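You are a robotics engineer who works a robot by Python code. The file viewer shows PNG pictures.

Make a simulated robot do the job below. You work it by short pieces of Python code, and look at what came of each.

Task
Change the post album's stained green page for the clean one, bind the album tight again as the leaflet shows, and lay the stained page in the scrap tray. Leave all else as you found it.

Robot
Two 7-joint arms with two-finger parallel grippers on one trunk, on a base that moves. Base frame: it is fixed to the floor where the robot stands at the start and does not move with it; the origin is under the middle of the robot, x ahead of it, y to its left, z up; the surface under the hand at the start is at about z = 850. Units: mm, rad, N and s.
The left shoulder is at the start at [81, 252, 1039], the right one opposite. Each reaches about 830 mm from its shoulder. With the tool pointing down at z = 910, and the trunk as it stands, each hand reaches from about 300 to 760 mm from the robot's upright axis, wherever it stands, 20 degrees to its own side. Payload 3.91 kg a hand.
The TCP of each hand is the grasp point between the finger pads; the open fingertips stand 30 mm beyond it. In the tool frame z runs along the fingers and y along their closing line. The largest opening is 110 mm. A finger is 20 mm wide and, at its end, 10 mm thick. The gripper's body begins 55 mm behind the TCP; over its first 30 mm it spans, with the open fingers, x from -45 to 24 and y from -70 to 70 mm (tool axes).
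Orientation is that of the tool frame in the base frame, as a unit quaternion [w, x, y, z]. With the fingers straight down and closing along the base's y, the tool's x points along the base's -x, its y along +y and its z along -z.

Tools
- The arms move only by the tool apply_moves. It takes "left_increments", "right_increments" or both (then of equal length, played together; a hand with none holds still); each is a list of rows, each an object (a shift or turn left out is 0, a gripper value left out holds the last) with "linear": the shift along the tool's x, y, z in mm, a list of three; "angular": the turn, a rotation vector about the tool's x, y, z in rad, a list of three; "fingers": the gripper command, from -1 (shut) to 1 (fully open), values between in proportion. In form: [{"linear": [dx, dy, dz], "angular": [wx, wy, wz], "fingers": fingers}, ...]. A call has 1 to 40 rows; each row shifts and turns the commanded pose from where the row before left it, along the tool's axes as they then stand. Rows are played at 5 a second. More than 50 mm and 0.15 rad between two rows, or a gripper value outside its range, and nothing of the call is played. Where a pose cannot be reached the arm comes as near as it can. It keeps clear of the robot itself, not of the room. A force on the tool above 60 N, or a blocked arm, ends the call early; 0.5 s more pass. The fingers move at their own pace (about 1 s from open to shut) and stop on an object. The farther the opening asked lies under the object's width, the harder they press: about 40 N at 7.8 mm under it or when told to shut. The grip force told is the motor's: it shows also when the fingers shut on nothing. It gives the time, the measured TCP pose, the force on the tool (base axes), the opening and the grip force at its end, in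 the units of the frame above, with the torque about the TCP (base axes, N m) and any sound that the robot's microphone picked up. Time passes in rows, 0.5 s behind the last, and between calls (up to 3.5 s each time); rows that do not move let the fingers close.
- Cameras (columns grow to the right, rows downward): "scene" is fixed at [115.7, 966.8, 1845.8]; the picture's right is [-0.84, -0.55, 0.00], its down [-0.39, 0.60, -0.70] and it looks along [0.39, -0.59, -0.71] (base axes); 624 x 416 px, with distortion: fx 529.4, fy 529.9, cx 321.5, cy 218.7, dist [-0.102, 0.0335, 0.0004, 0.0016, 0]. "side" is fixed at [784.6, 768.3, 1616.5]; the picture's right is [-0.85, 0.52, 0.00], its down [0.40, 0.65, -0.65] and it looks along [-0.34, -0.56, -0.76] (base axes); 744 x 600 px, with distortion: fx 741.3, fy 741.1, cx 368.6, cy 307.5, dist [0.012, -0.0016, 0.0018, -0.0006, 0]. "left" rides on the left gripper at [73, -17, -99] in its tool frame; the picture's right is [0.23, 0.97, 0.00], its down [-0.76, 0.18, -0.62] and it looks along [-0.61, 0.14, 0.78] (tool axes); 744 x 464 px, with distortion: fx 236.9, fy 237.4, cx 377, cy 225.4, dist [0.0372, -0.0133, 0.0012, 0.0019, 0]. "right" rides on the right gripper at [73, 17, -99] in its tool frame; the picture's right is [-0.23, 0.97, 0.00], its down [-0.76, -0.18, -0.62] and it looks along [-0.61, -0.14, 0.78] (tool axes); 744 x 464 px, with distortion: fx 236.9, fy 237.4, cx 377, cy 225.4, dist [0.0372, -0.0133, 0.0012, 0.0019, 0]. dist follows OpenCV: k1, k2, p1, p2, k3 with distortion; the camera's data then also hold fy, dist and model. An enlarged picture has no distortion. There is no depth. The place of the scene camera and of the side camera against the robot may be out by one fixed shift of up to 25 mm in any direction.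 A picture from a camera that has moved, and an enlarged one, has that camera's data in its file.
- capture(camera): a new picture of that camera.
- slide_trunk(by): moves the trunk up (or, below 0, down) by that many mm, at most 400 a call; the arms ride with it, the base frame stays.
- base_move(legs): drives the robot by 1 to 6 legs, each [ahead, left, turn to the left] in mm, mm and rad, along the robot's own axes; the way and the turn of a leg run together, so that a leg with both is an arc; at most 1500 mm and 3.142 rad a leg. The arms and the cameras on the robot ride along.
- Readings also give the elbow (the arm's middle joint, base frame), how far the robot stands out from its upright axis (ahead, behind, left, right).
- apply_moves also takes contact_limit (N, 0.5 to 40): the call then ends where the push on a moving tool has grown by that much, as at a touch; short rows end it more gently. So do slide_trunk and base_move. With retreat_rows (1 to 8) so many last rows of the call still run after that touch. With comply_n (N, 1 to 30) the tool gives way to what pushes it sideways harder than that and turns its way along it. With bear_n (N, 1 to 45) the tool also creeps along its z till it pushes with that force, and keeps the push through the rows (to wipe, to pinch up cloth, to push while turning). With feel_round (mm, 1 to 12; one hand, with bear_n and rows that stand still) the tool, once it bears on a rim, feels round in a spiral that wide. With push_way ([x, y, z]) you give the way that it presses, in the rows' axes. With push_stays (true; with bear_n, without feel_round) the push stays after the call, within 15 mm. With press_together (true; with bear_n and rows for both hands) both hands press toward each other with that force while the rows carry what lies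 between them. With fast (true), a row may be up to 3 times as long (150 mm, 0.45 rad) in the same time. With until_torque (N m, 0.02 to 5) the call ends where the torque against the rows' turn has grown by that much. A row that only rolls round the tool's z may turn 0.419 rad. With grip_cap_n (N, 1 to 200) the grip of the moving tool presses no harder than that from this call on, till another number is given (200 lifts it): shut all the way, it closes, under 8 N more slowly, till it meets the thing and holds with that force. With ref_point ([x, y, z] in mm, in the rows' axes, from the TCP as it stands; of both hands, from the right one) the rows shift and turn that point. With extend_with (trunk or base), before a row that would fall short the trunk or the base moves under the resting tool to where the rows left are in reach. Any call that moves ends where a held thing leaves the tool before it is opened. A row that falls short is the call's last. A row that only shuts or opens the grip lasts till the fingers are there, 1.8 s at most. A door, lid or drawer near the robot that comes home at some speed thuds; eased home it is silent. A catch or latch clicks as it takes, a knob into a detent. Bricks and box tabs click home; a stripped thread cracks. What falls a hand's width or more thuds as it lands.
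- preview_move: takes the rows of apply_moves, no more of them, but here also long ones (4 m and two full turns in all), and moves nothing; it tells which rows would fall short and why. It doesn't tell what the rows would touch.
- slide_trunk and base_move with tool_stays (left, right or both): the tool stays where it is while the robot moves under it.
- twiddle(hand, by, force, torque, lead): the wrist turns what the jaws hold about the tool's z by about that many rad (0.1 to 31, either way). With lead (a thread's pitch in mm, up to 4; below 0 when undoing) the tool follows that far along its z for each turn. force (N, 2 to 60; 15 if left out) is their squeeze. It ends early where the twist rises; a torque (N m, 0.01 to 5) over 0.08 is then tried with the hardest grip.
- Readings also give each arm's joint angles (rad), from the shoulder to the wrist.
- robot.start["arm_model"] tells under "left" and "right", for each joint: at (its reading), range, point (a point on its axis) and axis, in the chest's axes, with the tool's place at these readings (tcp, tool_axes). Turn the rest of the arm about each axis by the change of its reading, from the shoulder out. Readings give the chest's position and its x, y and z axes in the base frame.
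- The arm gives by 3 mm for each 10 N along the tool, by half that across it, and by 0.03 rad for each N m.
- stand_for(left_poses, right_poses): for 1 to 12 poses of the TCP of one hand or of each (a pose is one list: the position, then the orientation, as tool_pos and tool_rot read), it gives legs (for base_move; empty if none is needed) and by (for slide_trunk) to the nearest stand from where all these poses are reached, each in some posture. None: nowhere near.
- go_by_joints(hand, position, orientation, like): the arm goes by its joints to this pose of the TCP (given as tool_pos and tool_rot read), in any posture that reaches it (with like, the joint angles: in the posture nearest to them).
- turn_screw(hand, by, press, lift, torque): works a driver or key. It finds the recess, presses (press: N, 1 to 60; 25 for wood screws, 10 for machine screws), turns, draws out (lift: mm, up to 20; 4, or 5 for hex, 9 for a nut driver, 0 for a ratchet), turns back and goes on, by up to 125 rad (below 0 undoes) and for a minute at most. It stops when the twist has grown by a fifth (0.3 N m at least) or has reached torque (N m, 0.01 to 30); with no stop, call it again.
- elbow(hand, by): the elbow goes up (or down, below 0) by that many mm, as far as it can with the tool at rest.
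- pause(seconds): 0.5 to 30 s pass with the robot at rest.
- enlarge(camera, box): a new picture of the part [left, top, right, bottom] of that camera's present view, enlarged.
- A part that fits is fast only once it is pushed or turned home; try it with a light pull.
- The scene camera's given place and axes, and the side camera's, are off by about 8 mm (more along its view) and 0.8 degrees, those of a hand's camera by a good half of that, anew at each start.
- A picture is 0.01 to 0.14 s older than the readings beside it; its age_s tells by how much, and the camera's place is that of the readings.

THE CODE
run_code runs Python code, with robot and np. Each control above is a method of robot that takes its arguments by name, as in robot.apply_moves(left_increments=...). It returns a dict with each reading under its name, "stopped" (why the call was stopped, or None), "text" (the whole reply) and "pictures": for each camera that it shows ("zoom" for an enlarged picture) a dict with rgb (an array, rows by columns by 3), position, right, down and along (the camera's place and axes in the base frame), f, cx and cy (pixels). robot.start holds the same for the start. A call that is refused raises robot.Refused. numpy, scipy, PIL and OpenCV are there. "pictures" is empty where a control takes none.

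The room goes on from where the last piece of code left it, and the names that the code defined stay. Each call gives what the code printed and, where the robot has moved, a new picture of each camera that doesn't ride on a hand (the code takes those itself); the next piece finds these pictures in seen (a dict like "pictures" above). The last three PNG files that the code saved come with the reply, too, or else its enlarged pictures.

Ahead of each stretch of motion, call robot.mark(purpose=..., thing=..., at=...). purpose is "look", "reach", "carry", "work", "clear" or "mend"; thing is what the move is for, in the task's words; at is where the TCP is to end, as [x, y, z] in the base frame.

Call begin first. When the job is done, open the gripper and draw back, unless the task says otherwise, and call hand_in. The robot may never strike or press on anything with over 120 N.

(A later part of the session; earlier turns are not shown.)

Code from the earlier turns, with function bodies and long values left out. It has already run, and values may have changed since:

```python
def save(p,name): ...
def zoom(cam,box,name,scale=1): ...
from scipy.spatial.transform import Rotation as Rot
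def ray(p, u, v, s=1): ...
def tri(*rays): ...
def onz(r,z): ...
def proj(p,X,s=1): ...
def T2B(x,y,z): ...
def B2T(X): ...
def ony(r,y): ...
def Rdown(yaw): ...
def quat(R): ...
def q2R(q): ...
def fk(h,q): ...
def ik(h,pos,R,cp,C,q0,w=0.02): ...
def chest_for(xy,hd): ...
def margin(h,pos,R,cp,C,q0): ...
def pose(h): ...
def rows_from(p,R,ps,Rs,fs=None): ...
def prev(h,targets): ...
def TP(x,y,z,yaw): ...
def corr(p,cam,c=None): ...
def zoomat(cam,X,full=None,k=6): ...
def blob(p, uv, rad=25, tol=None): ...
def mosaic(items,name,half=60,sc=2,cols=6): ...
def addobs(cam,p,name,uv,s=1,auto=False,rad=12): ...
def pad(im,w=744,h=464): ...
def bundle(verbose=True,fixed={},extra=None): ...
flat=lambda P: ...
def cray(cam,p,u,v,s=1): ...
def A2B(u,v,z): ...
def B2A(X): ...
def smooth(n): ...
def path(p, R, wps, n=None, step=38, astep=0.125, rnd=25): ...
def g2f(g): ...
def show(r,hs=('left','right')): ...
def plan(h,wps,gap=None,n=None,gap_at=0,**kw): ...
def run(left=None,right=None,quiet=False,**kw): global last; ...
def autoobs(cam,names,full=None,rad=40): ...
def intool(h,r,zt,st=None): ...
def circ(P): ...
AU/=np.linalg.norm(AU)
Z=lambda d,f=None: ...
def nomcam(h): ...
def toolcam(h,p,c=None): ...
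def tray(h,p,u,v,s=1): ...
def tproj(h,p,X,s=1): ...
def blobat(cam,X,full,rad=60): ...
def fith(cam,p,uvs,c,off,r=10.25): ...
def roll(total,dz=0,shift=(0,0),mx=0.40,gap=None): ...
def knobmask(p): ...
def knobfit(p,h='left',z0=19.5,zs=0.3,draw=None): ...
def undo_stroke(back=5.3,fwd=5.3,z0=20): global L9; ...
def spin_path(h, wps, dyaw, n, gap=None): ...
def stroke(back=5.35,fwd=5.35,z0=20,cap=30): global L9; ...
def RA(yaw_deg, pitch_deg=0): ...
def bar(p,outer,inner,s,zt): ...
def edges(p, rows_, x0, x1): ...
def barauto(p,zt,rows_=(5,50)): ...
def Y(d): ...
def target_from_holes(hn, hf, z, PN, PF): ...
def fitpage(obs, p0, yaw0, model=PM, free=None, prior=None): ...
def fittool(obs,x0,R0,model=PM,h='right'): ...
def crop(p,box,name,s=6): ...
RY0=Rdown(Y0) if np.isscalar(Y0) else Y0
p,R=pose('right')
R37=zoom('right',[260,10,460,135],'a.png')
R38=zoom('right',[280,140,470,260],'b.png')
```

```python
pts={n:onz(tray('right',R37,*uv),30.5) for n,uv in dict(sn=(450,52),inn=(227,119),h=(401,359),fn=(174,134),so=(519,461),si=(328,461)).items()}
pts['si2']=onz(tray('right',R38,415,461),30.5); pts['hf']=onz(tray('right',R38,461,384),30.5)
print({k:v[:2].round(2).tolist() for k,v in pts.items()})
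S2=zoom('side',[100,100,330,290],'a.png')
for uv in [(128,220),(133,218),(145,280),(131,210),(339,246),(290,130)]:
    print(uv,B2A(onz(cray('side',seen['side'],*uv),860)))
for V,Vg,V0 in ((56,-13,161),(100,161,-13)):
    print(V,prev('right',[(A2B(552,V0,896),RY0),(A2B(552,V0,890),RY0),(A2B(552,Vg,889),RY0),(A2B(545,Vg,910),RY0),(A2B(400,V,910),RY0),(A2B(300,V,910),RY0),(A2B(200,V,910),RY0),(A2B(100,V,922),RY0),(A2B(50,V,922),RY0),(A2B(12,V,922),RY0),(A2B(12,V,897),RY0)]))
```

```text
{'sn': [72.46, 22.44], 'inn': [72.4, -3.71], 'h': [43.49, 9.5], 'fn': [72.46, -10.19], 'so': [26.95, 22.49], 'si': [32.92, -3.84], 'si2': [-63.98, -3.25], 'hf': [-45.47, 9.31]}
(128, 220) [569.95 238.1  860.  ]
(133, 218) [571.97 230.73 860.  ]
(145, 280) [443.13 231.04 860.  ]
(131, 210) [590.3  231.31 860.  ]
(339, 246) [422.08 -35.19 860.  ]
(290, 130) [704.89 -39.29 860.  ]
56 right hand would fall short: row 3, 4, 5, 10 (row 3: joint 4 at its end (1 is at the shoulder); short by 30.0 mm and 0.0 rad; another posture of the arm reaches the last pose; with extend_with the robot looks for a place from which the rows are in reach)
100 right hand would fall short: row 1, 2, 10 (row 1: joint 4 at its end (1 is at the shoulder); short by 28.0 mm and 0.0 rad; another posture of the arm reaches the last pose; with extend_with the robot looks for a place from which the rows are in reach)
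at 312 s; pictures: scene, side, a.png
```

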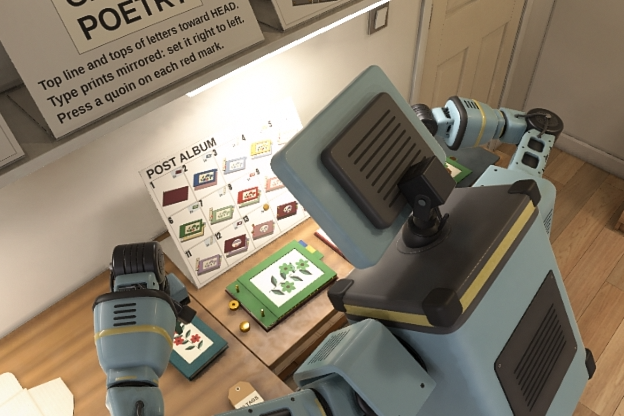

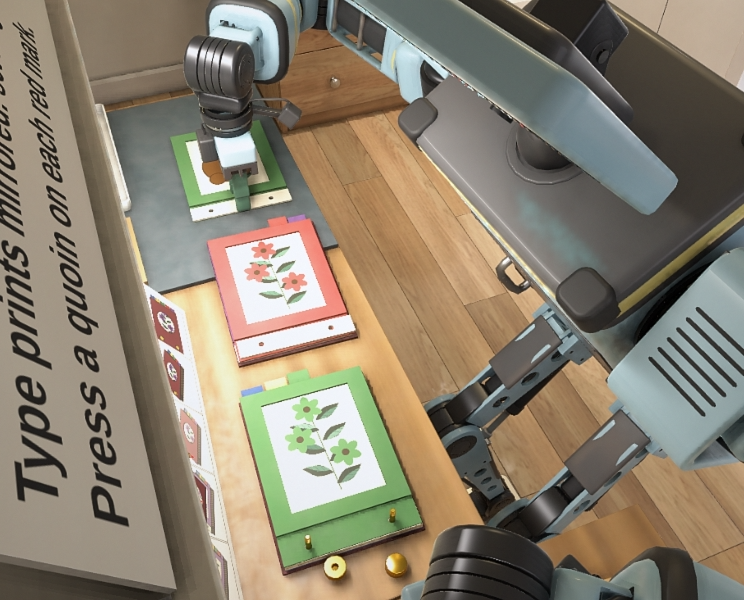

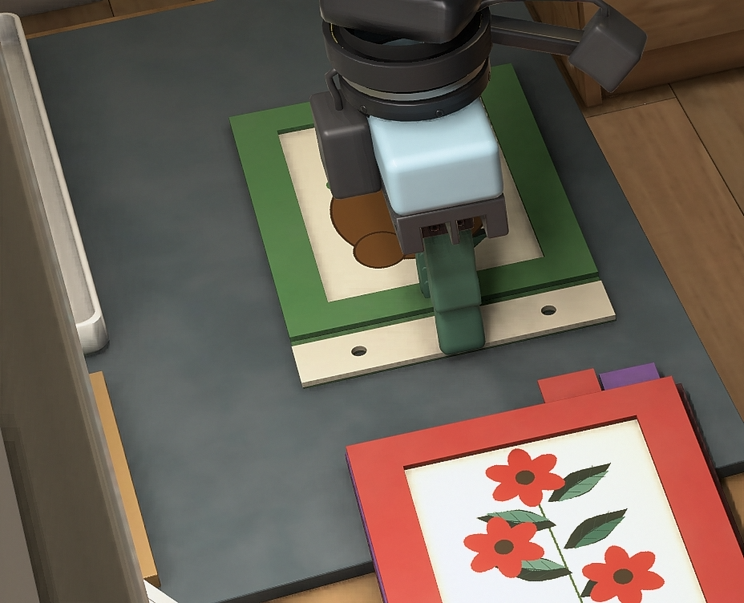

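```python
R39=zoom('right',[350,140,474,218],'a.png'); crop(R39,(240,100,440,330),'a.png',4)
def onx(od,x):
    o,d=od; return o+d*(x-o[0])/d[0]
for uv in [(447,110),(466,104),(485,98),(505,103),(520,120),(528,150),(538,190),(570,192)]:
    print(uv,onx(tray('right',R38,*uv),10).round(2))
p,R=pose('right')
for a in (20,25,30):
    Rr=R@Rot.from_rotvec([np.radians(a),0,0]).as_matrix()
    print(a,'z dir U',Rr[:,2]@AU,'y dir z',Rr[2,1],prev('right',[(p+np.array([0,0,10])+AU*10,Rr),(p+np.array([0,0,5])-AU*5,Rr)]))
```

```text
(447, 110) [10.   16.64 29.07]
(466, 104) [10.   19.54 29.75]
(485, 98) [10.   22.44 30.43]
(505, 103) [10.   25.11 27.41]
(520, 120) [10.   26.58 21.16]
(528, 150) [10.   26.61 12.21]
(538, 190) [10.   26.57  1.73]
(570, 192) [10.   30.2  -0.14]
20 z dir U 0.3397397359827112 y dir z -0.3397224970182555 every row is in reach
25 z dir U 0.420416987667857 y dir z -0.4204013182969158 every row is in reach
30 z dir U 0.4978946122221325 y dir z -0.49788063169808 every row is in reach
at 312 s; pictures: scene, side, a.png
```

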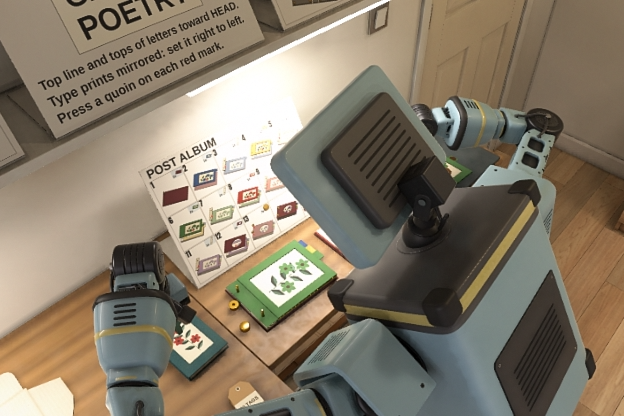

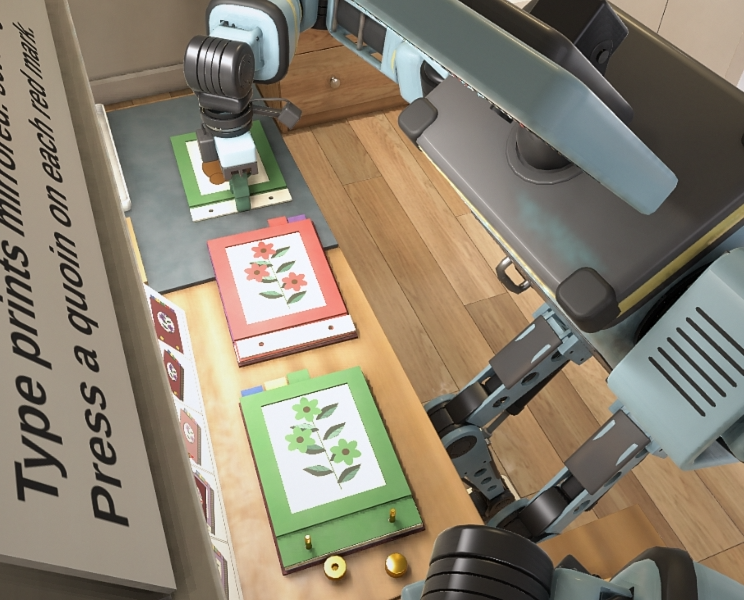

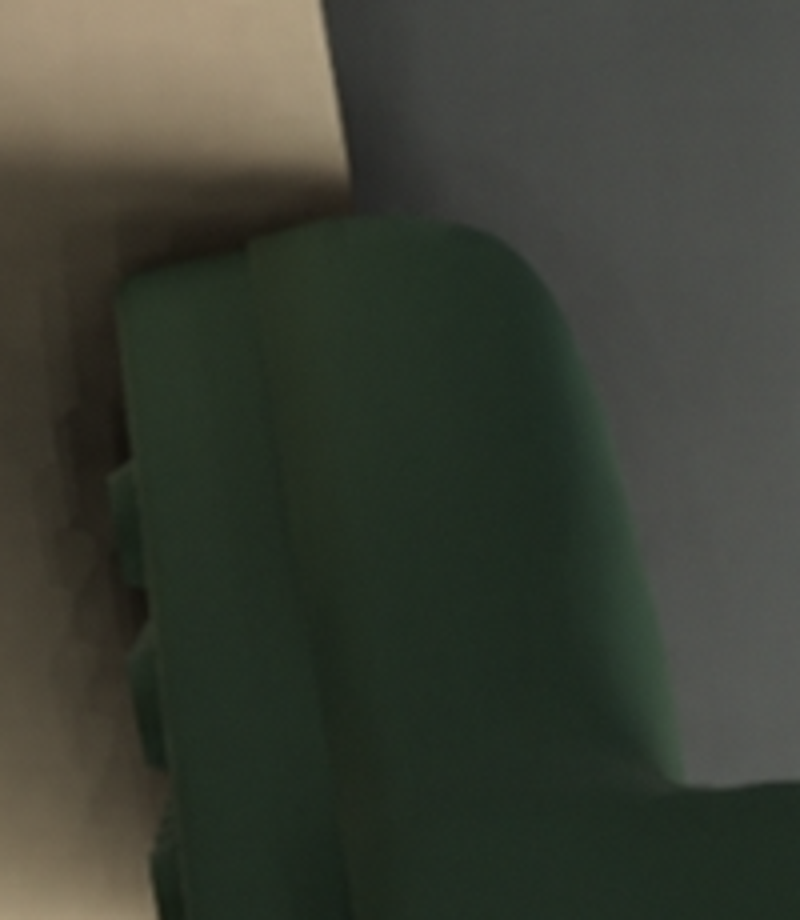

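```python
p,R=pose('right'); P_sp,R_sp=p.copy(),R.copy()
c=np.array([0,25.8,30.]); 
c0=p+R@c; Rt30=R@Rot.from_rotvec([np.radians(30),0,0]).as_matrix()
off=np.array([0,0,2.5])   # commanded pose lies this far under the measured one
c1=p+R@np.array([0,-3.9,30.])-Rt30[:,2]*4+off
ts=[0,0.12,0.37,0.63,0.88,1.0]; hs=[5,6,5,3,1,0]
ps=[];Rs=[]
for t,h in zip(ts,hs):
    Rr=R@Rot.from_rotvec([np.radians(30)*t,0,0]).as_matrix()
    cc=c0+(c1-c0)*t+np.array([0,0,h]); ps.append(cc-Rr@c); Rs.append(Rr)
robot.mark(purpose='reach',thing='spacer on the stained page',at=ps[-1].tolist())
r=run(right=rows_from(p,R,ps,Rs))
R37=zoom('right',[290,10,490,135],'a.png'); R38=zoom('right',[310,130,470,230],'b.png')
S2=zoom('side',[180,130,304,230],'c.png')
```

```text
t 313.9 stopped: None
  right [499.8 -64.8 904.7] A [572.61  73.88 904.7 ] yawA -90.26 tilt [28.41  0.08] F [0.6, -0.8, -0.2] T [0.01, 0.01, 0.02] gap 31.6 grip 0.0 q [ 2.52  1.26 -1.89  2.37  1.5  -2.01  1.2 ]
  >> right joints allow a turn about the tool's z of: [1.745, -4.189]
at 314 s; pictures: scene, side, a.png, b.png, c.png
```

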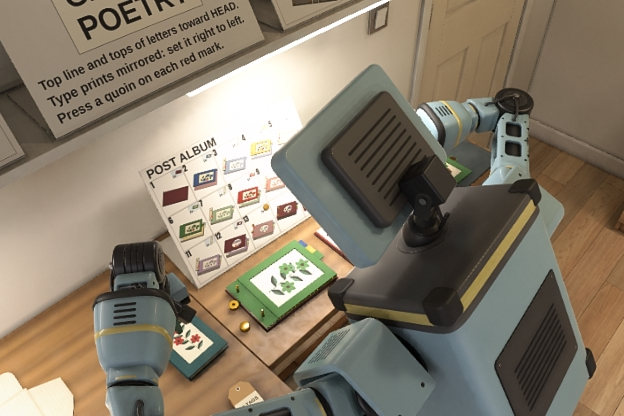

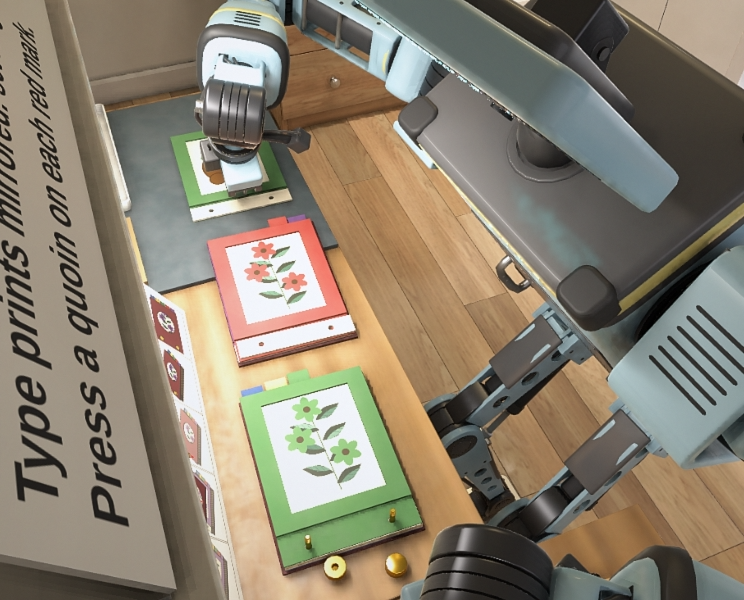

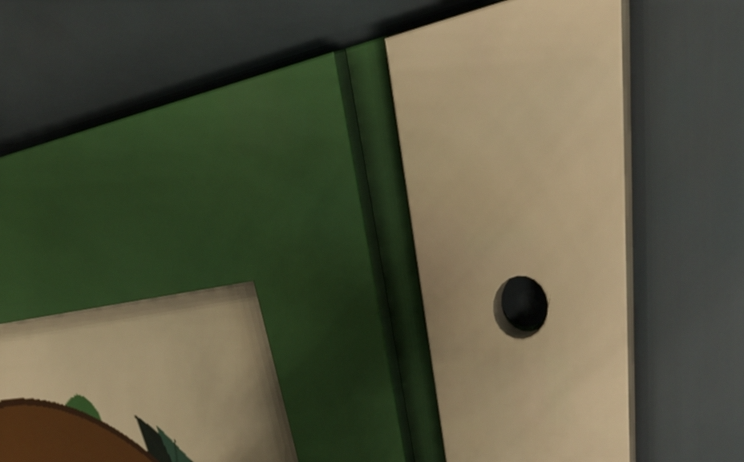

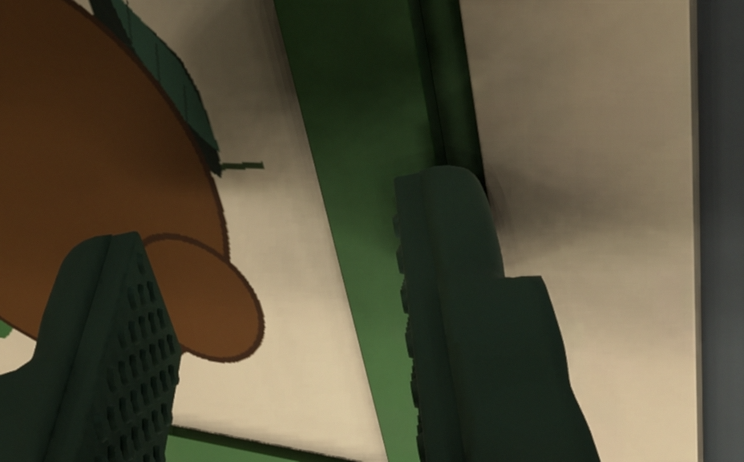

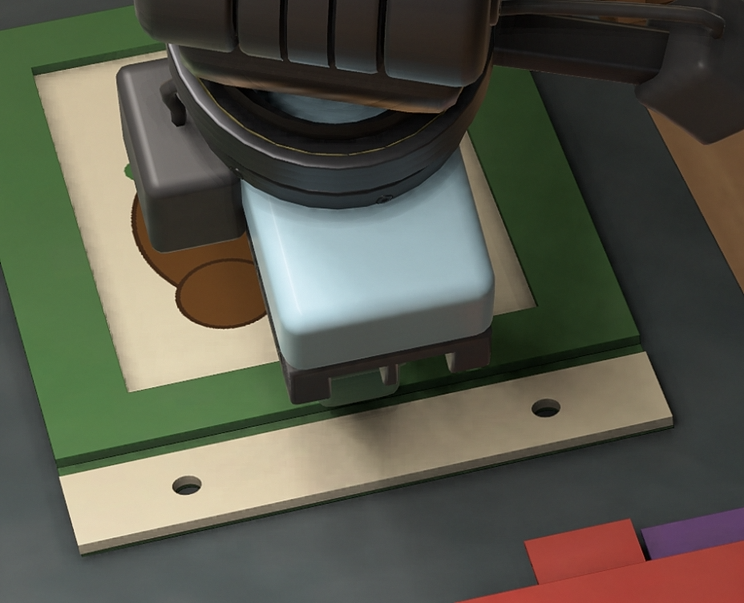

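```python
p,R=pose('right'); n=R.T@np.array([0,0,1.])
def onplane(od,pt,n):
    o,d=od; return o+d*((pt-o)@n)/(d@n)
for zc in (32,33,34,35,36):
    pt=np.array([0,26,zc])
    q={k:onplane(tray('right',P_,*uv),pt,n) for k,(P_,uv) in dict(inn=(R37,(385,38)),si=(R37,(445,461)),si2=(R38,(487,200)),fn=(R37,(334,52)),f2=(R37,(403,461)),so=(R37,(629,461)),so2=(R38,(697,461)),wn=(R37,(253,281)),w2=(R38,(386,461))).items()}
    print(zc,{k:v.round(1).tolist() for k,v in q.items()},'w',np.linalg.norm((q['so']-q['si'])[1:]).round(2))
# same in the upright view, plane at the touching fingertips
```

```text
32 {'inn': [72.4, 27.5, 30.8], 'si': [25.6, 27.5, 31.0], 'si2': [3.5, 27.7, 31.0], 'fn': [72.6, 21.9, 34.0], 'f2': [25.8, 21.7, 34.3], 'so': [24.7, 49.7, 18.3], 'so2': [-34.8, 49.9, 18.5], 'wn': [51.6, 5.7, 43.3], 'w2': [-46.2, 6.0, 43.6]} w 25.56
33 {'inn': [72.4, 27.6, 31.7], 'si': [25.3, 27.6, 32.0], 'si2': [3.0, 27.7, 32.0], 'fn': [72.6, 21.9, 35.0], 'f2': [25.5, 21.7, 35.3], 'so': [24.4, 49.9, 19.2], 'so2': [-35.6, 50.1, 19.4], 'wn': [51.4, 5.6, 44.4], 'w2': [-47.1, 5.9, 44.7]} w 25.75
34 {'inn': [72.5, 27.6, 32.7], 'si': [24.9, 27.6, 33.0], 'si2': [2.5, 27.8, 33.0], 'fn': [72.6, 21.9, 36.0], 'f2': [25.1, 21.8, 36.3], 'so': [24.1, 50.2, 20.1], 'so2': [-36.4, 50.3, 20.3], 'wn': [51.3, 5.5, 45.4], 'w2': [-48.0, 5.8, 45.8]} w 25.95
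35 {'inn': [72.5, 27.7, 33.7], 'si': [24.6, 27.7, 33.9], 'si2': [2.0, 27.8, 34.0], 'fn': [72.7, 21.9, 37.0], 'f2': [24.8, 21.8, 37.3], 'so': [23.7, 50.4, 21.0], 'so2': [-37.2, 50.6, 21.2], 'wn': [51.2, 5.4, 46.5], 'w2': [-48.8, 5.7, 46.8]} w 26.14
36 {'inn': [72.5, 27.7, 34.7], 'si': [24.3, 27.7, 34.9], 'si2': [1.5, 27.9, 34.9], 'fn': [72.7, 21.9, 38.0], 'f2': [24.5, 21.8, 38.3], 'so': [23.4, 50.6, 21.8], 'so2': [-38.0, 50.8, 22.0], 'wn': [51.0, 5.3, 47.6], 'w2': [-49.7, 5.6, 47.9]} w 26.34
at 314 s; pictures: none, as the robot has not moved
```

```python
robot.mark(purpose='work',thing='spacer on the stained page',at=(p+R@np.array([0,0.9,6.5])).tolist())
r=run(right=[{'linear':[0,0.9,2.5]},Z(1.8),Z(1.2),Z(0.9),Z(0.8),Z(0.8)],contact_limit=2)
R37=zoom('right',[290,10,490,135],'a.png'); R38=zoom('right',[310,130,470,230],'b.png')
```

```text
t 315.0 stopped: stopped in row 3 (right hand): the force on the tool changed by as much as was asked; the commanded pose now lies on the row's line, as far along as the tool got
  right [500.2 -64.6 901.2] A [572.33  74.23 901.2 ] yawA -90.12 tilt [28.4   0.22] F [-0.7, -0.1, -0.1] T [-0.02, 0.0, 0.02] gap 31.6 grip 0.1 q [ 2.51  1.26 -1.89  2.37  1.49 -2.    1.21]
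  >> right joints allow a turn about the tool's z of: [1.745, -4.189]
  >> stopped in row 3 (right hand): the force on the tool changed by as much as was asked; the commanded pose now lies on the row's line, as far along as the tool got
at 315 s; pictures: scene, side, a.png, b.png
```

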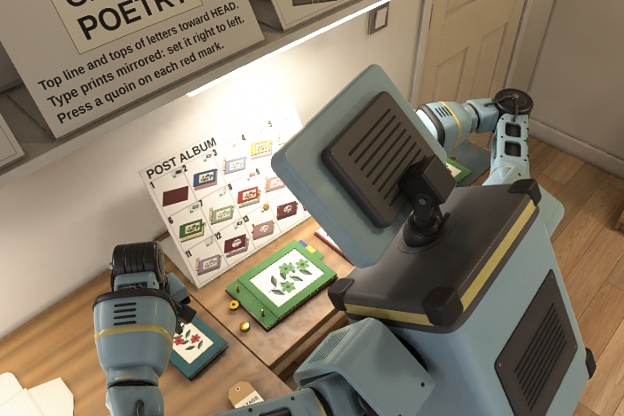

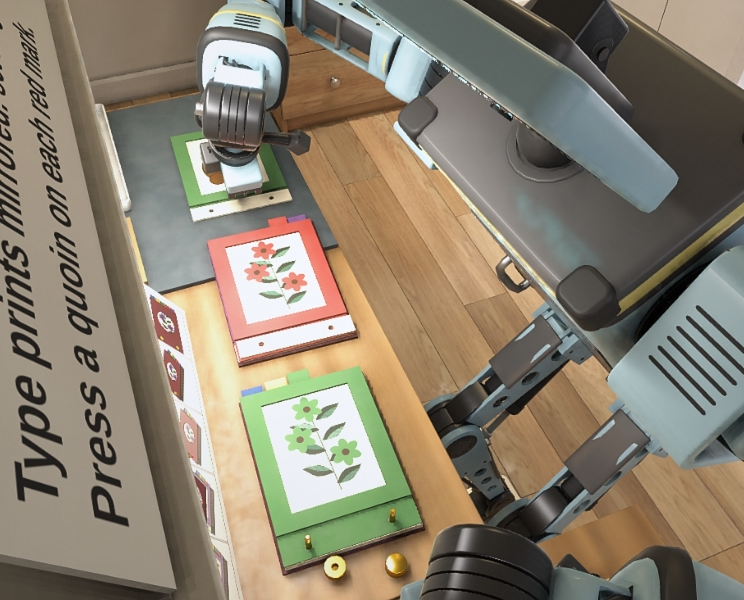

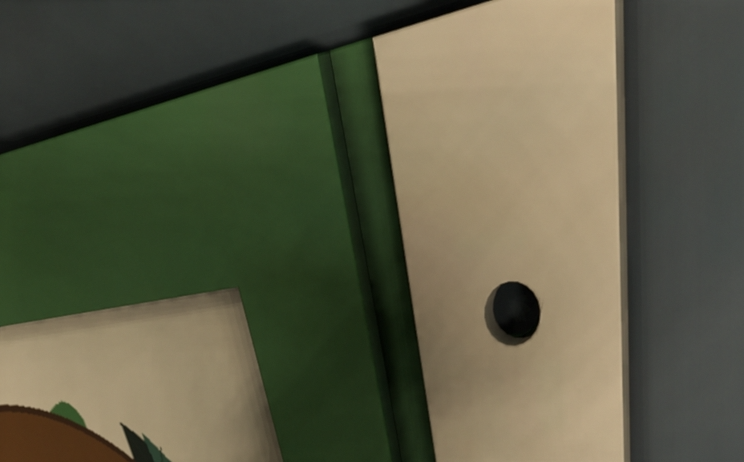

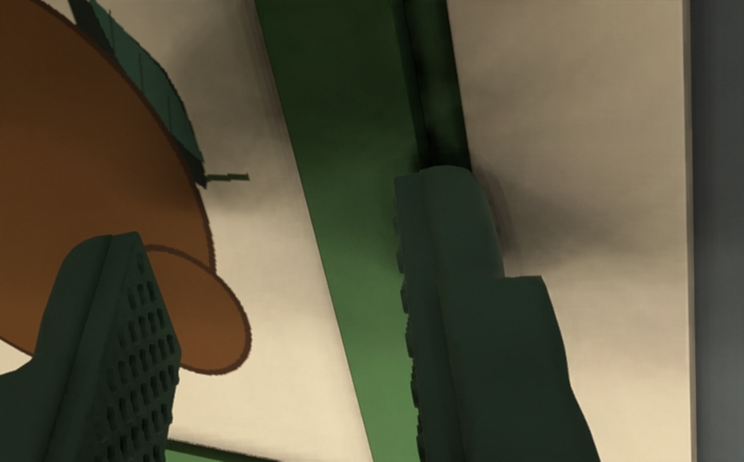

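```python
p,R=pose('right'); n=R.T@np.array([0,0,1.])
for zc in (30,31,32):
    pt=np.array([0,26,zc])
    q={k:onplane(tray('right',P_,*uv),pt,n) for k,(P_,uv) in dict(inn=(R37,(372,38)),si=(R37,(435,461)),si2=(R38,(471,170)),fn=(R37,(317,53)),f2=(R37,(390,461)),so=(R37,(623,461)),so2=(R38,(694,461)),wn=(R37,(238,288)),w2=(R38,(373,461))).items()}
    print(zc,{k:v.round(1).tolist() for k,v in q.items()},'w',np.linalg.norm((q['so']-q['si'])[1:]).round(2))
```

```text
30 {'inn': [72.7, 26.1, 29.5], 'si': [26.3, 26.1, 29.8], 'si2': [8.6, 26.2, 29.8], 'fn': [72.9, 20.0, 33.0], 'f2': [26.6, 19.9, 33.3], 'so': [25.5, 48.6, 16.9], 'so2': [-33.4, 49.1, 17.0], 'wn': [51.3, 3.6, 42.5], 'w2': [-45.1, 4.0, 42.8]} w 25.95
31 {'inn': [72.7, 26.1, 30.5], 'si': [26.0, 26.1, 30.8], 'si2': [8.1, 26.2, 30.8], 'fn': [72.9, 20.0, 34.0], 'f2': [26.2, 19.9, 34.3], 'so': [25.1, 48.8, 17.8], 'so2': [-34.2, 49.3, 17.9], 'wn': [51.2, 3.5, 43.5], 'w2': [-46.0, 3.9, 43.9]} w 26.15
32 {'inn': [72.8, 26.2, 31.4], 'si': [25.7, 26.2, 31.7], 'si2': [7.6, 26.3, 31.8], 'fn': [73.0, 20.0, 35.0], 'f2': [25.9, 19.9, 35.3], 'so': [24.8, 49.1, 18.7], 'so2': [-35.0, 49.6, 18.8], 'wn': [51.0, 3.3, 44.6], 'w2': [-46.8, 3.8, 45.0]} w 26.35
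at 315 s; pictures: none, as the robot has not moved
```

```python
r=run(right=[{'linear':[0,-1.2,0]},{},Z(1.3),Z(1.0),Z(0.8),Z(0.7),Z(0.7)],contact_limit=2.5)
R37=zoom('right',[290,10,490,135],'a.png'); R38=zoom('right',[310,130,470,230],'b.png')
```

```text
t 316.7 stopped: None
  right [499.3 -66.8 899. ] A [574.67  73.84 899.  ] yawA -90.12 tilt [28.4   0.22] F [-0.2, -0.7, 0.7] T [-0.01, 0.0, 0.02] gap 31.6 grip 0.0 q [ 2.5   1.26 -1.89  2.37  1.48 -2.    1.2 ]
  >> right joints allow a turn about the tool's z of: [1.745, -4.189]
at 317 s; pictures: scene, side, a.png, b.png
```

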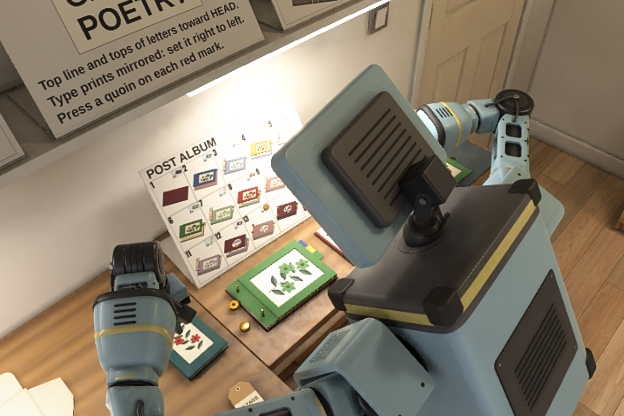

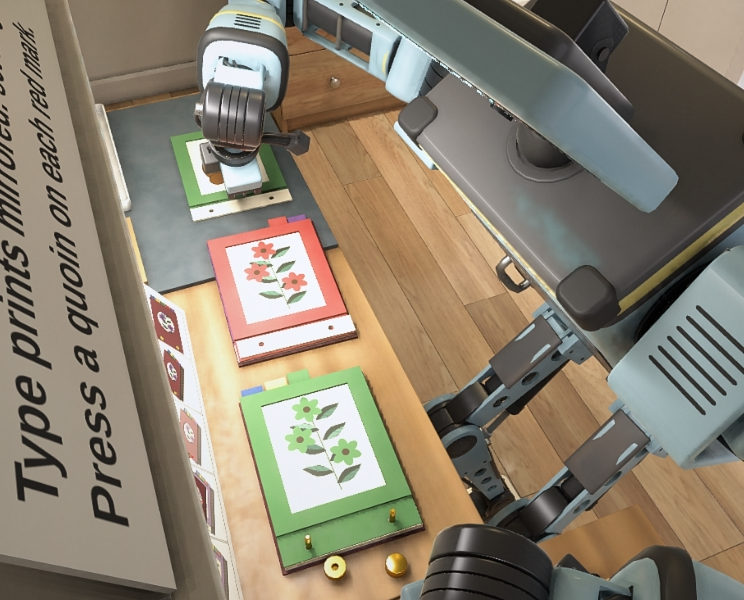

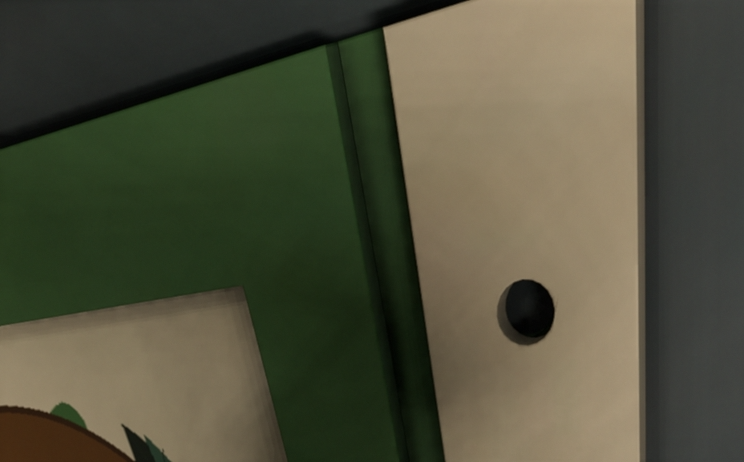

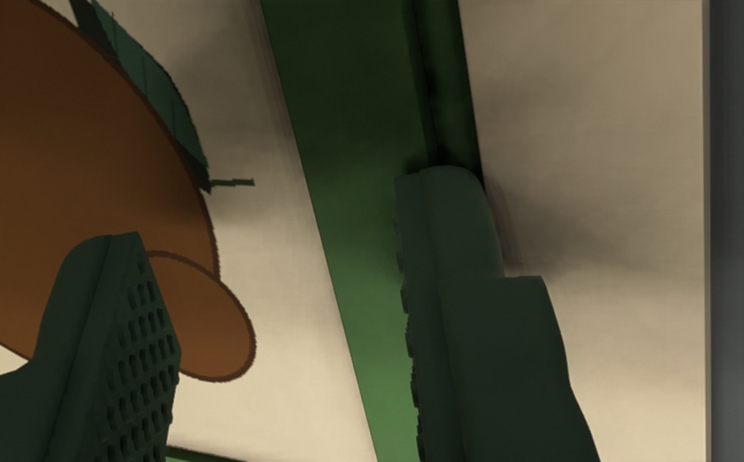

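```python
p,R=pose('right'); hdir=R.T@(-AU); up=R.T@np.array([0,0,1.])
robot.mark(purpose='work',thing='spacer on the stained page',at=(p-AU*11).tolist())
rows=[{'linear':(hdir*d+up*u).tolist()} for d,u in ((1.5,0.5),(3,0.1),(4,0),(2.5,0))]
r=run(right=rows)
R37=zoom('right',[270,10,470,135],'a.png'); R38=zoom('right',[310,130,470,230],'b.png')
S2=zoom('side',[180,130,304,230],'c.png')
```

```text
t 317.7 stopped: None
  right [502.1 -57.2 900.8] A [564.69  74.45 900.8 ] yawA -90.26 tilt [28.41  0.08] F [0.8, -1.8, 2.3] T [-0.06, 0.01, 0.02] gap 31.5 grip 0.1 q [ 2.5   1.23 -1.88  2.37  1.5  -2.    1.24]
  >> right joints allow a turn about the tool's z of: [1.745, -4.189]
at 318 s; pictures: scene, side, a.png, b.png, c.png
```

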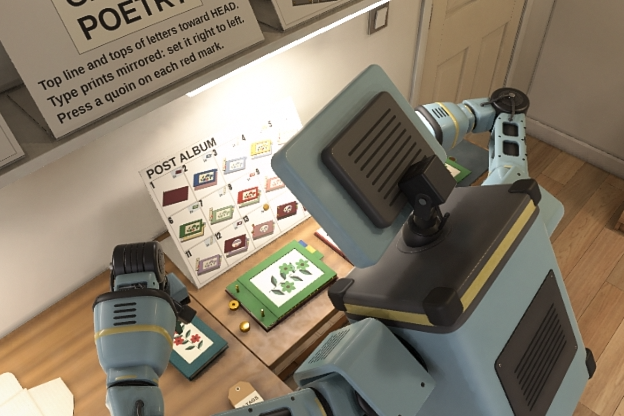

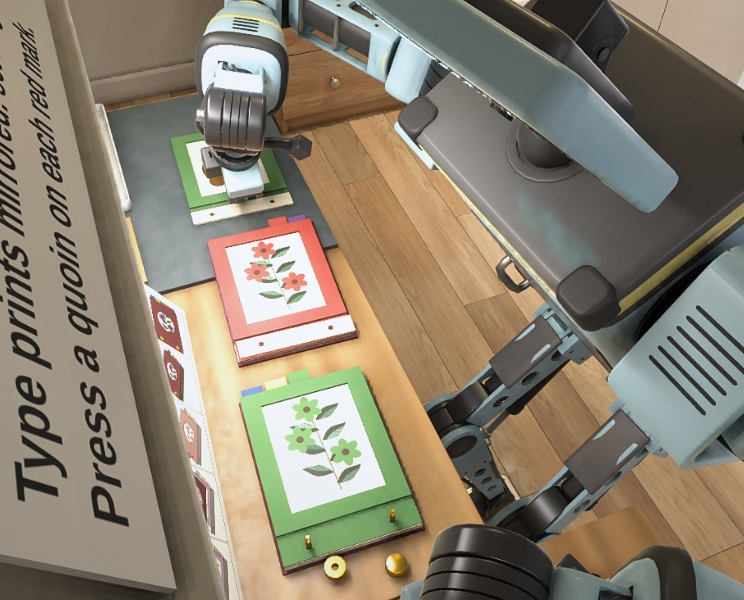

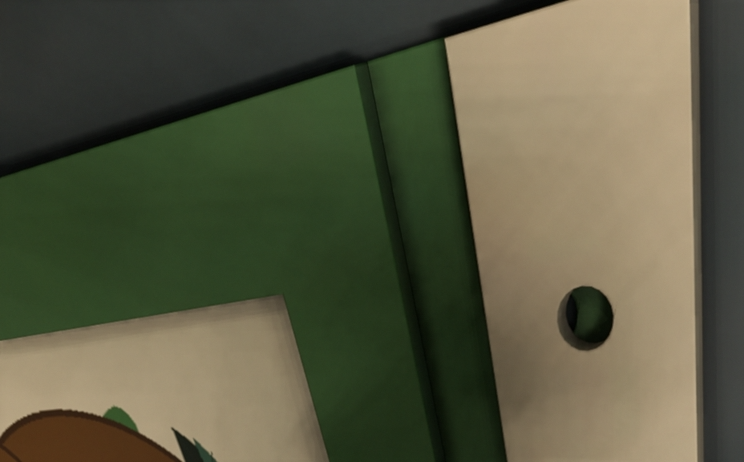

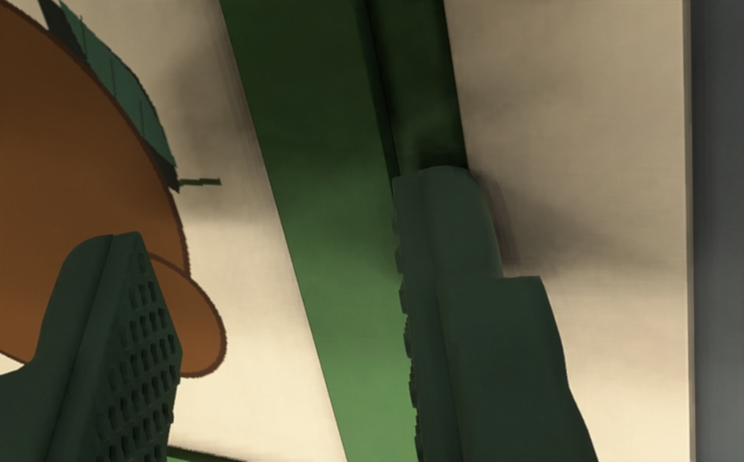

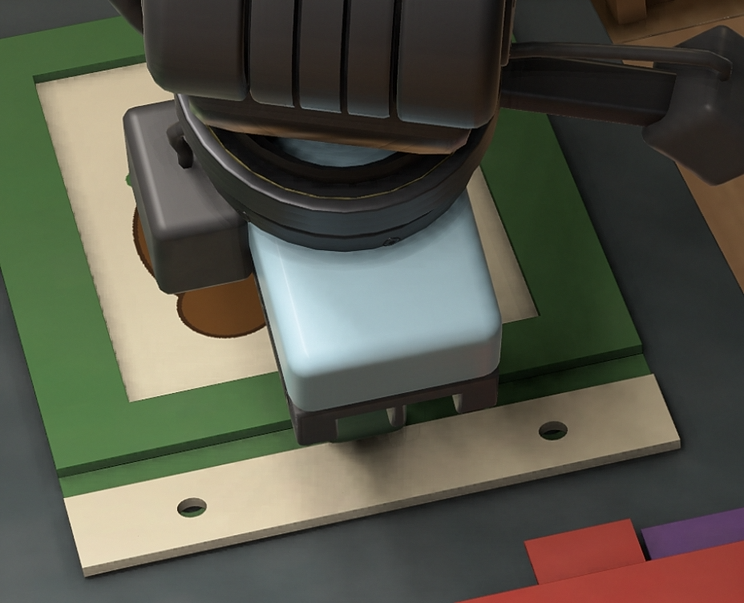

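```python
rows=[{'linear':(hdir*d+up*u).tolist()} for d,u in ((-1.8,0),(0,-0.4),(1.5,0),(2.5,0),(2.3,0))]
r=run(right=rows)
R37=zoom('right',[270,10,470,135],'a.png'); R38=zoom('right',[310,130,470,230],'b.png')
S2=zoom('side',[180,130,304,230],'c.png')
```

```text
t 319.1 stopped: None
  right [503.2 -51.2 899.9] A [558.6  74.2 899.9] yawA -90.15 tilt [28.51  0.12] F [-0.9, -1.1, 1.7] T [-0.03, -0.01, 0.04] gap 31.7 grip 0.1 q [ 2.49  1.21 -1.87  2.37  1.5  -2.    1.25]
  >> right joints allow a turn about the tool's z of: [1.745, -4.189]
at 319 s; pictures: scene, side, a.png, b.png, c.png
```

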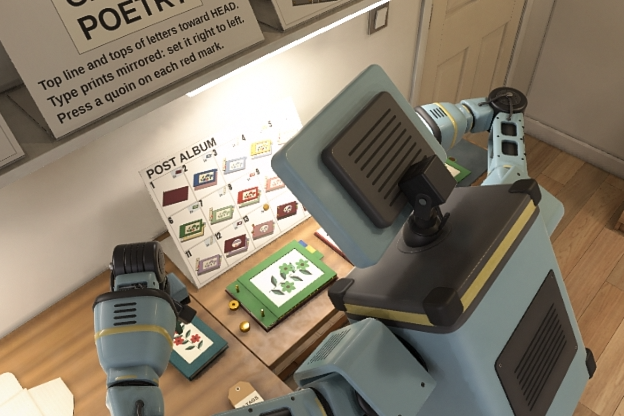

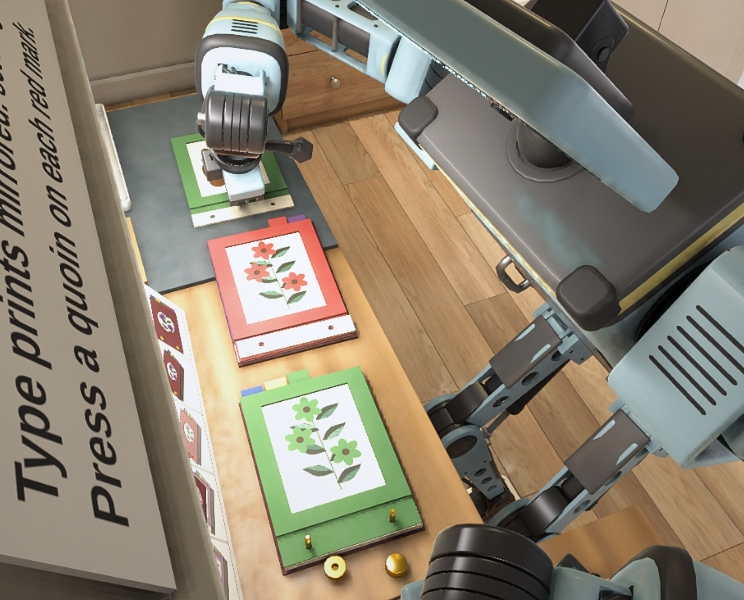

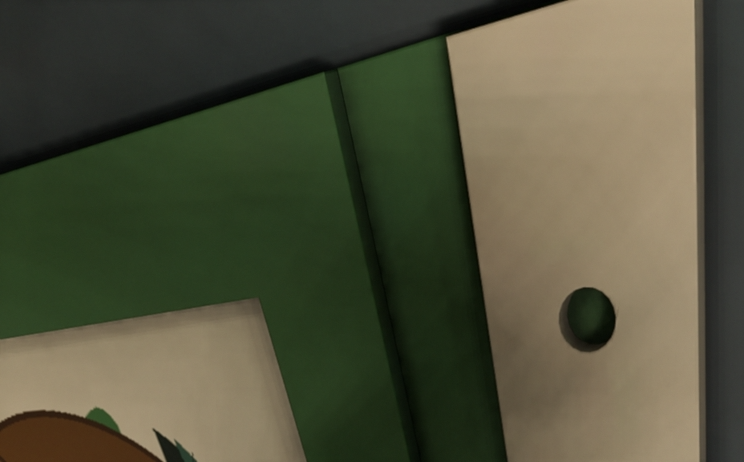

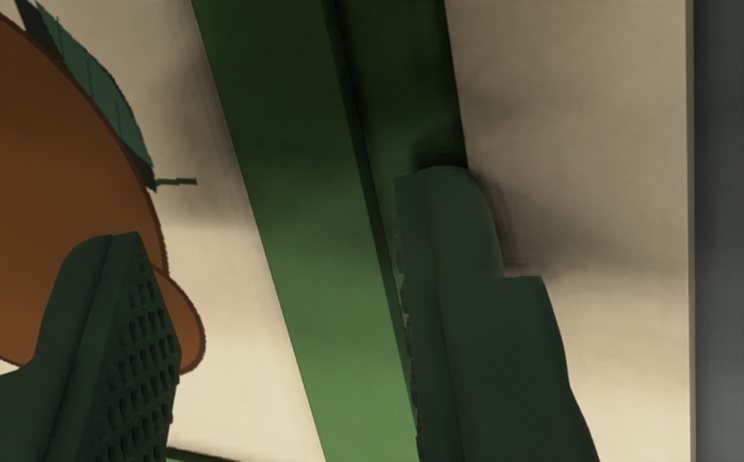

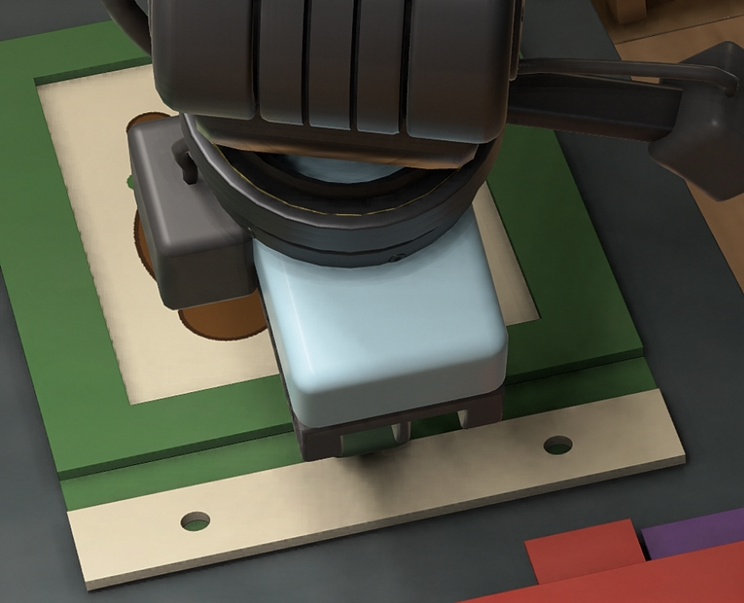

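```python
p,R=pose('right'); n=R.T@np.array([0,0,1.])
pt=np.array([0,26,29.3])
q={k:onplane(tray('right',P_,*uv),pt,n) for k,(P_,uv) in dict(inn=(R37,(446,36)),si=(R37,(508,461)),fn=(R37,(324,72)),f2=(R37,(410,461)),so=(R37,(699,461)),so2=(R38,(694,461))).items()}
print({k:B2A(p+R@v).round(1).tolist() for k,v in q.items()})
cs=p+R@((q['si']+q['so'])/2); cA=B2A(cs); VA=B2A(p+R@q['inn'])[1]+73.5
tgt=A2B(cA[0],VA,cA[2]+30+3.5)
c0=p+R@c; c1=tgt+RY0@c
rv=Rot.from_matrix(RY0@R.T).as_rotvec()
ts=[0,0.13,0.38,0.63,0.88,1.0]; hs=[4,6,5,3,1,0]; ps=[];Rs=[]
for t,h in zip(ts,hs):
    Rr=Rot.from_rotvec(rv*t).as_matrix()@R
    cc=c0+(c1-c0)*t+np.array([0,0,h]); ps.append(cc-Rr@c); Rs.append(Rr)
robot.mark(purpose='reach',thing='spacer on the stained page',at=(tgt-np.array([0,0,6])).tolist())
r=run(right=rows_from(p,R,ps,Rs))
R37=zoom('right',[270,10,470,135],'a.png'); R38=zoom('right',[280,140,470,260],'b.png')
```

```text
{'inn': [550.1, 1.5, 861.5], 'si': [550.5, 47.8, 861.5], 'fn': [566.5, 1.2, 861.5], 'f2': [566.5, 47.3, 861.5], 'so': [524.3, 48.7, 861.5], 'so2': [524.3, 107.2, 861.5]}
t 320.8 stopped: None
  right [508.3 -31.8 893.9] A [538.55  74.89 893.9 ] yawA -90.00 tilt [-0.23 -0.03] F [0.2, -0.2, 0.3] T [-0.01, -0.01, -0.01] gap 31.9 grip 0.0 q [ 2.46  1.45 -1.75  2.33  1.69 -1.64  1.02]
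  >> right joints allow a turn about the tool's z of: [1.92, -4.014]
at 321 s; pictures: scene, side, a.png, b.png
```

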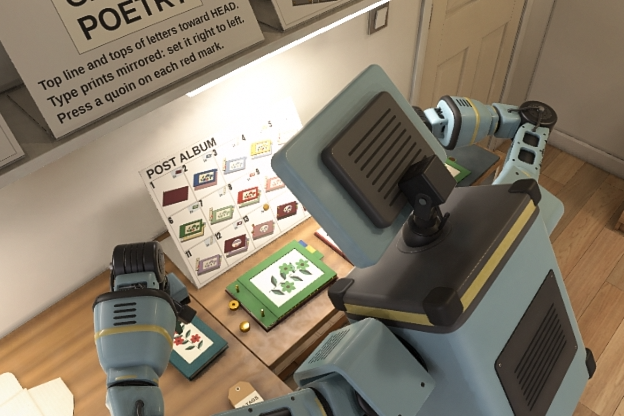

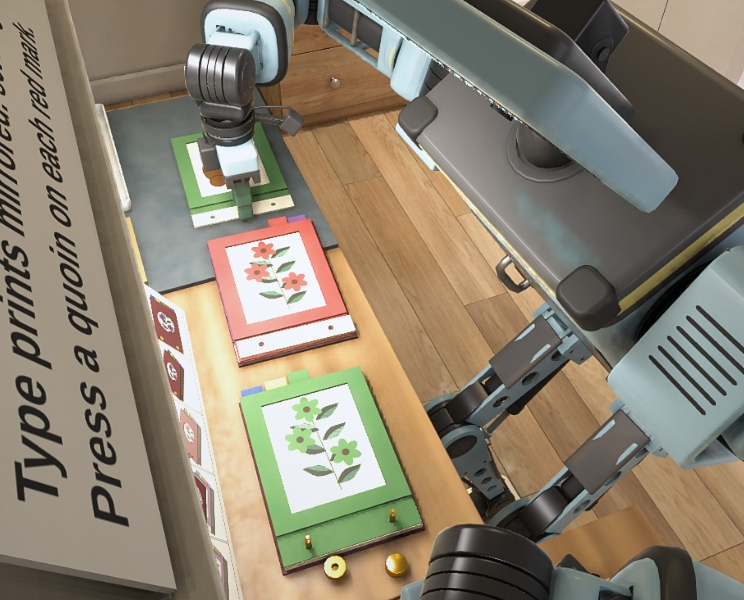

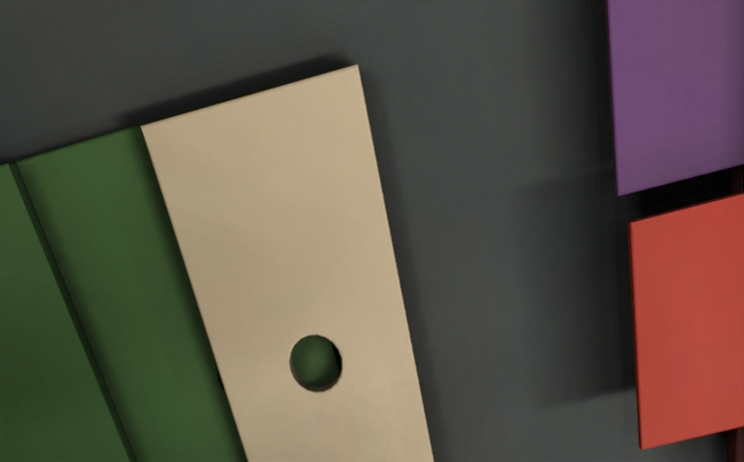

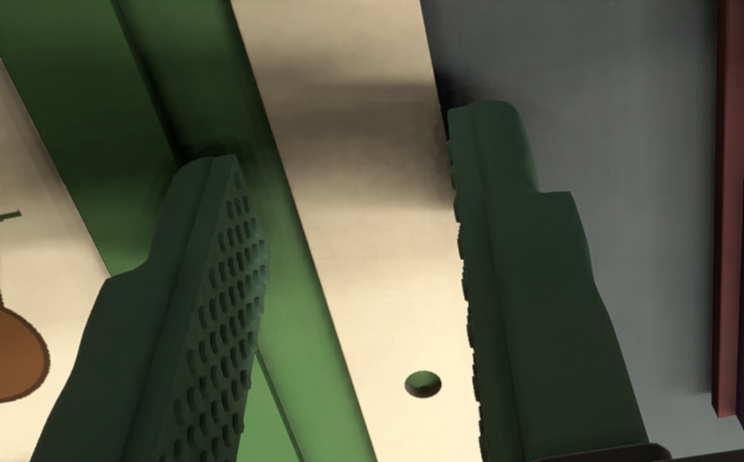

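```python
for zt in (31.5,32.5):
    pts={n:onz(tray('right',R37,*uv),zt) for n,uv in dict(sn=(358,65),inn=(141,126),h=(316,363),fn=(9,164),so=(433,461),si=(247,461)).items()}
    pts['si2']=onz(tray('right',R38,375,461),zt); pts['hf']=onz(tray('right',R38,423,384),zt); pts['f2']=onz(tray('right',R38,176,165),zt)
    print({k:v[:2].round(2).tolist() for k,v in pts.items()})
yc=(pts['so'][1]+pts['si'][1])/2; print(yc)
r=run(right=[{'linear':[0,float(yc-0.6),0.8]},Z(1.5),Z(1.3),Z(1.0),Z(0.8),Z(0.8),Z(0.8)],contact_limit=2.5)
R37=zoom('right',[270,10,470,135],'a.png'); R38=zoom('right',[280,140,470,260],'b.png')
```

```text
{'sn': [72.74, 16.18], 'inn': [73.05, -9.71], 'h': [44.2, 3.0], 'fn': [73.18, -26.41], 'so': [28.12, 15.67], 'si': [33.99, -10.19], 'si2': [-63.25, -11.36], 'hf': [-44.81, 2.23], 'f2': [9.12, -26.71]}
{'sn': [72.77, 16.15], 'inn': [73.08, -9.95], 'h': [44.0, 2.87], 'fn': [73.2, -26.78], 'so': [27.8, 15.63], 'si': [33.72, -10.43], 'si2': [-64.28, -11.61], 'hf': [-45.69, 2.09], 'f2': [8.65, -27.08]}
2.5995184049524873
t 322.4 stopped: stopped in row 6 (right hand): the force on the tool changed by as much as was asked; the commanded pose now lies on the row's line, as far along as the tool got
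  right [508.9 -30.3 889.9] A [536.95  75.14 889.9 ] yawA -90.00 tilt [-0.11 -0.01] F [0.2, -0.9, 1.5] T [-0.01, 0.03, 0.03] gap 31.9 grip 0.2 q [ 2.44  1.45 -1.75  2.33  1.68 -1.62  1.03]
  >> right joints allow a turn about the tool's z of: [1.92, -4.014]
  >> stopped in row 6 (right hand): the force on the tool changed by as much as was asked; the commanded pose now lies on the row's line, as far along as the tool got
at 322 s; pictures: scene, side, a.png, b.png
```

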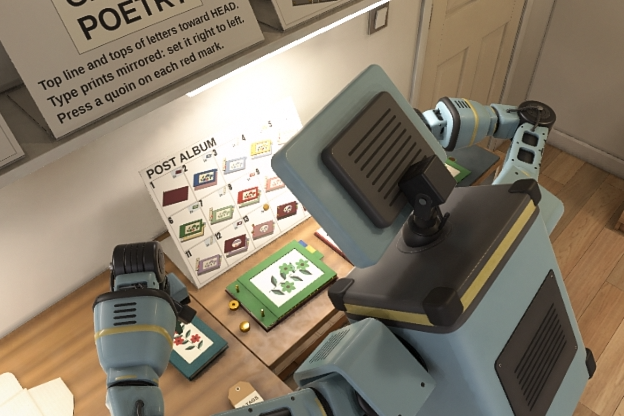

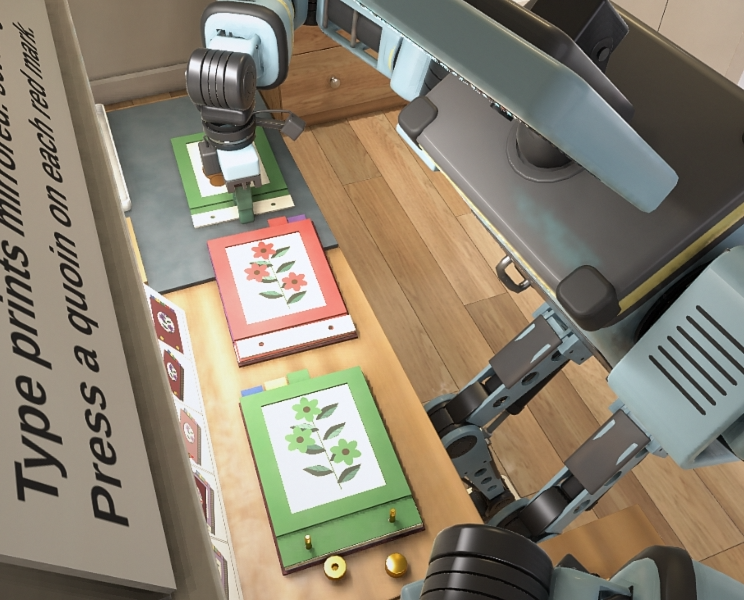

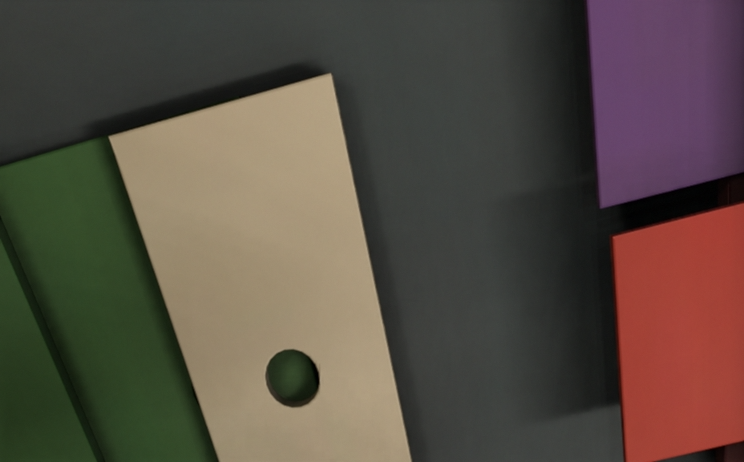

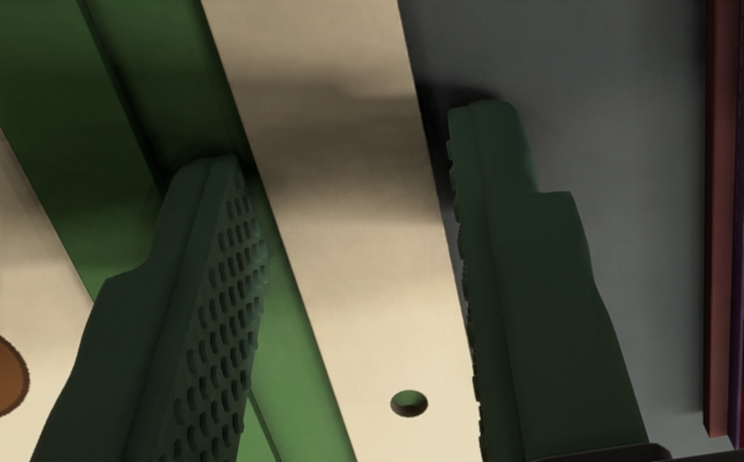

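```python
r=run(right=[Z(-0.5),{'fingers':-1}],quiet=True)
print(r['right_finger_gap'],r['right_grip_force'],r['right_contact_force'])
R37=zoom('right',[270,10,470,135],'a.png'); R38=zoom('right',[280,140,470,260],'b.png')
```

```text
24.9 40.1 [-1.1, 0.0, -0.2]
at 323 s; pictures: scene, side, a.png, b.png
```

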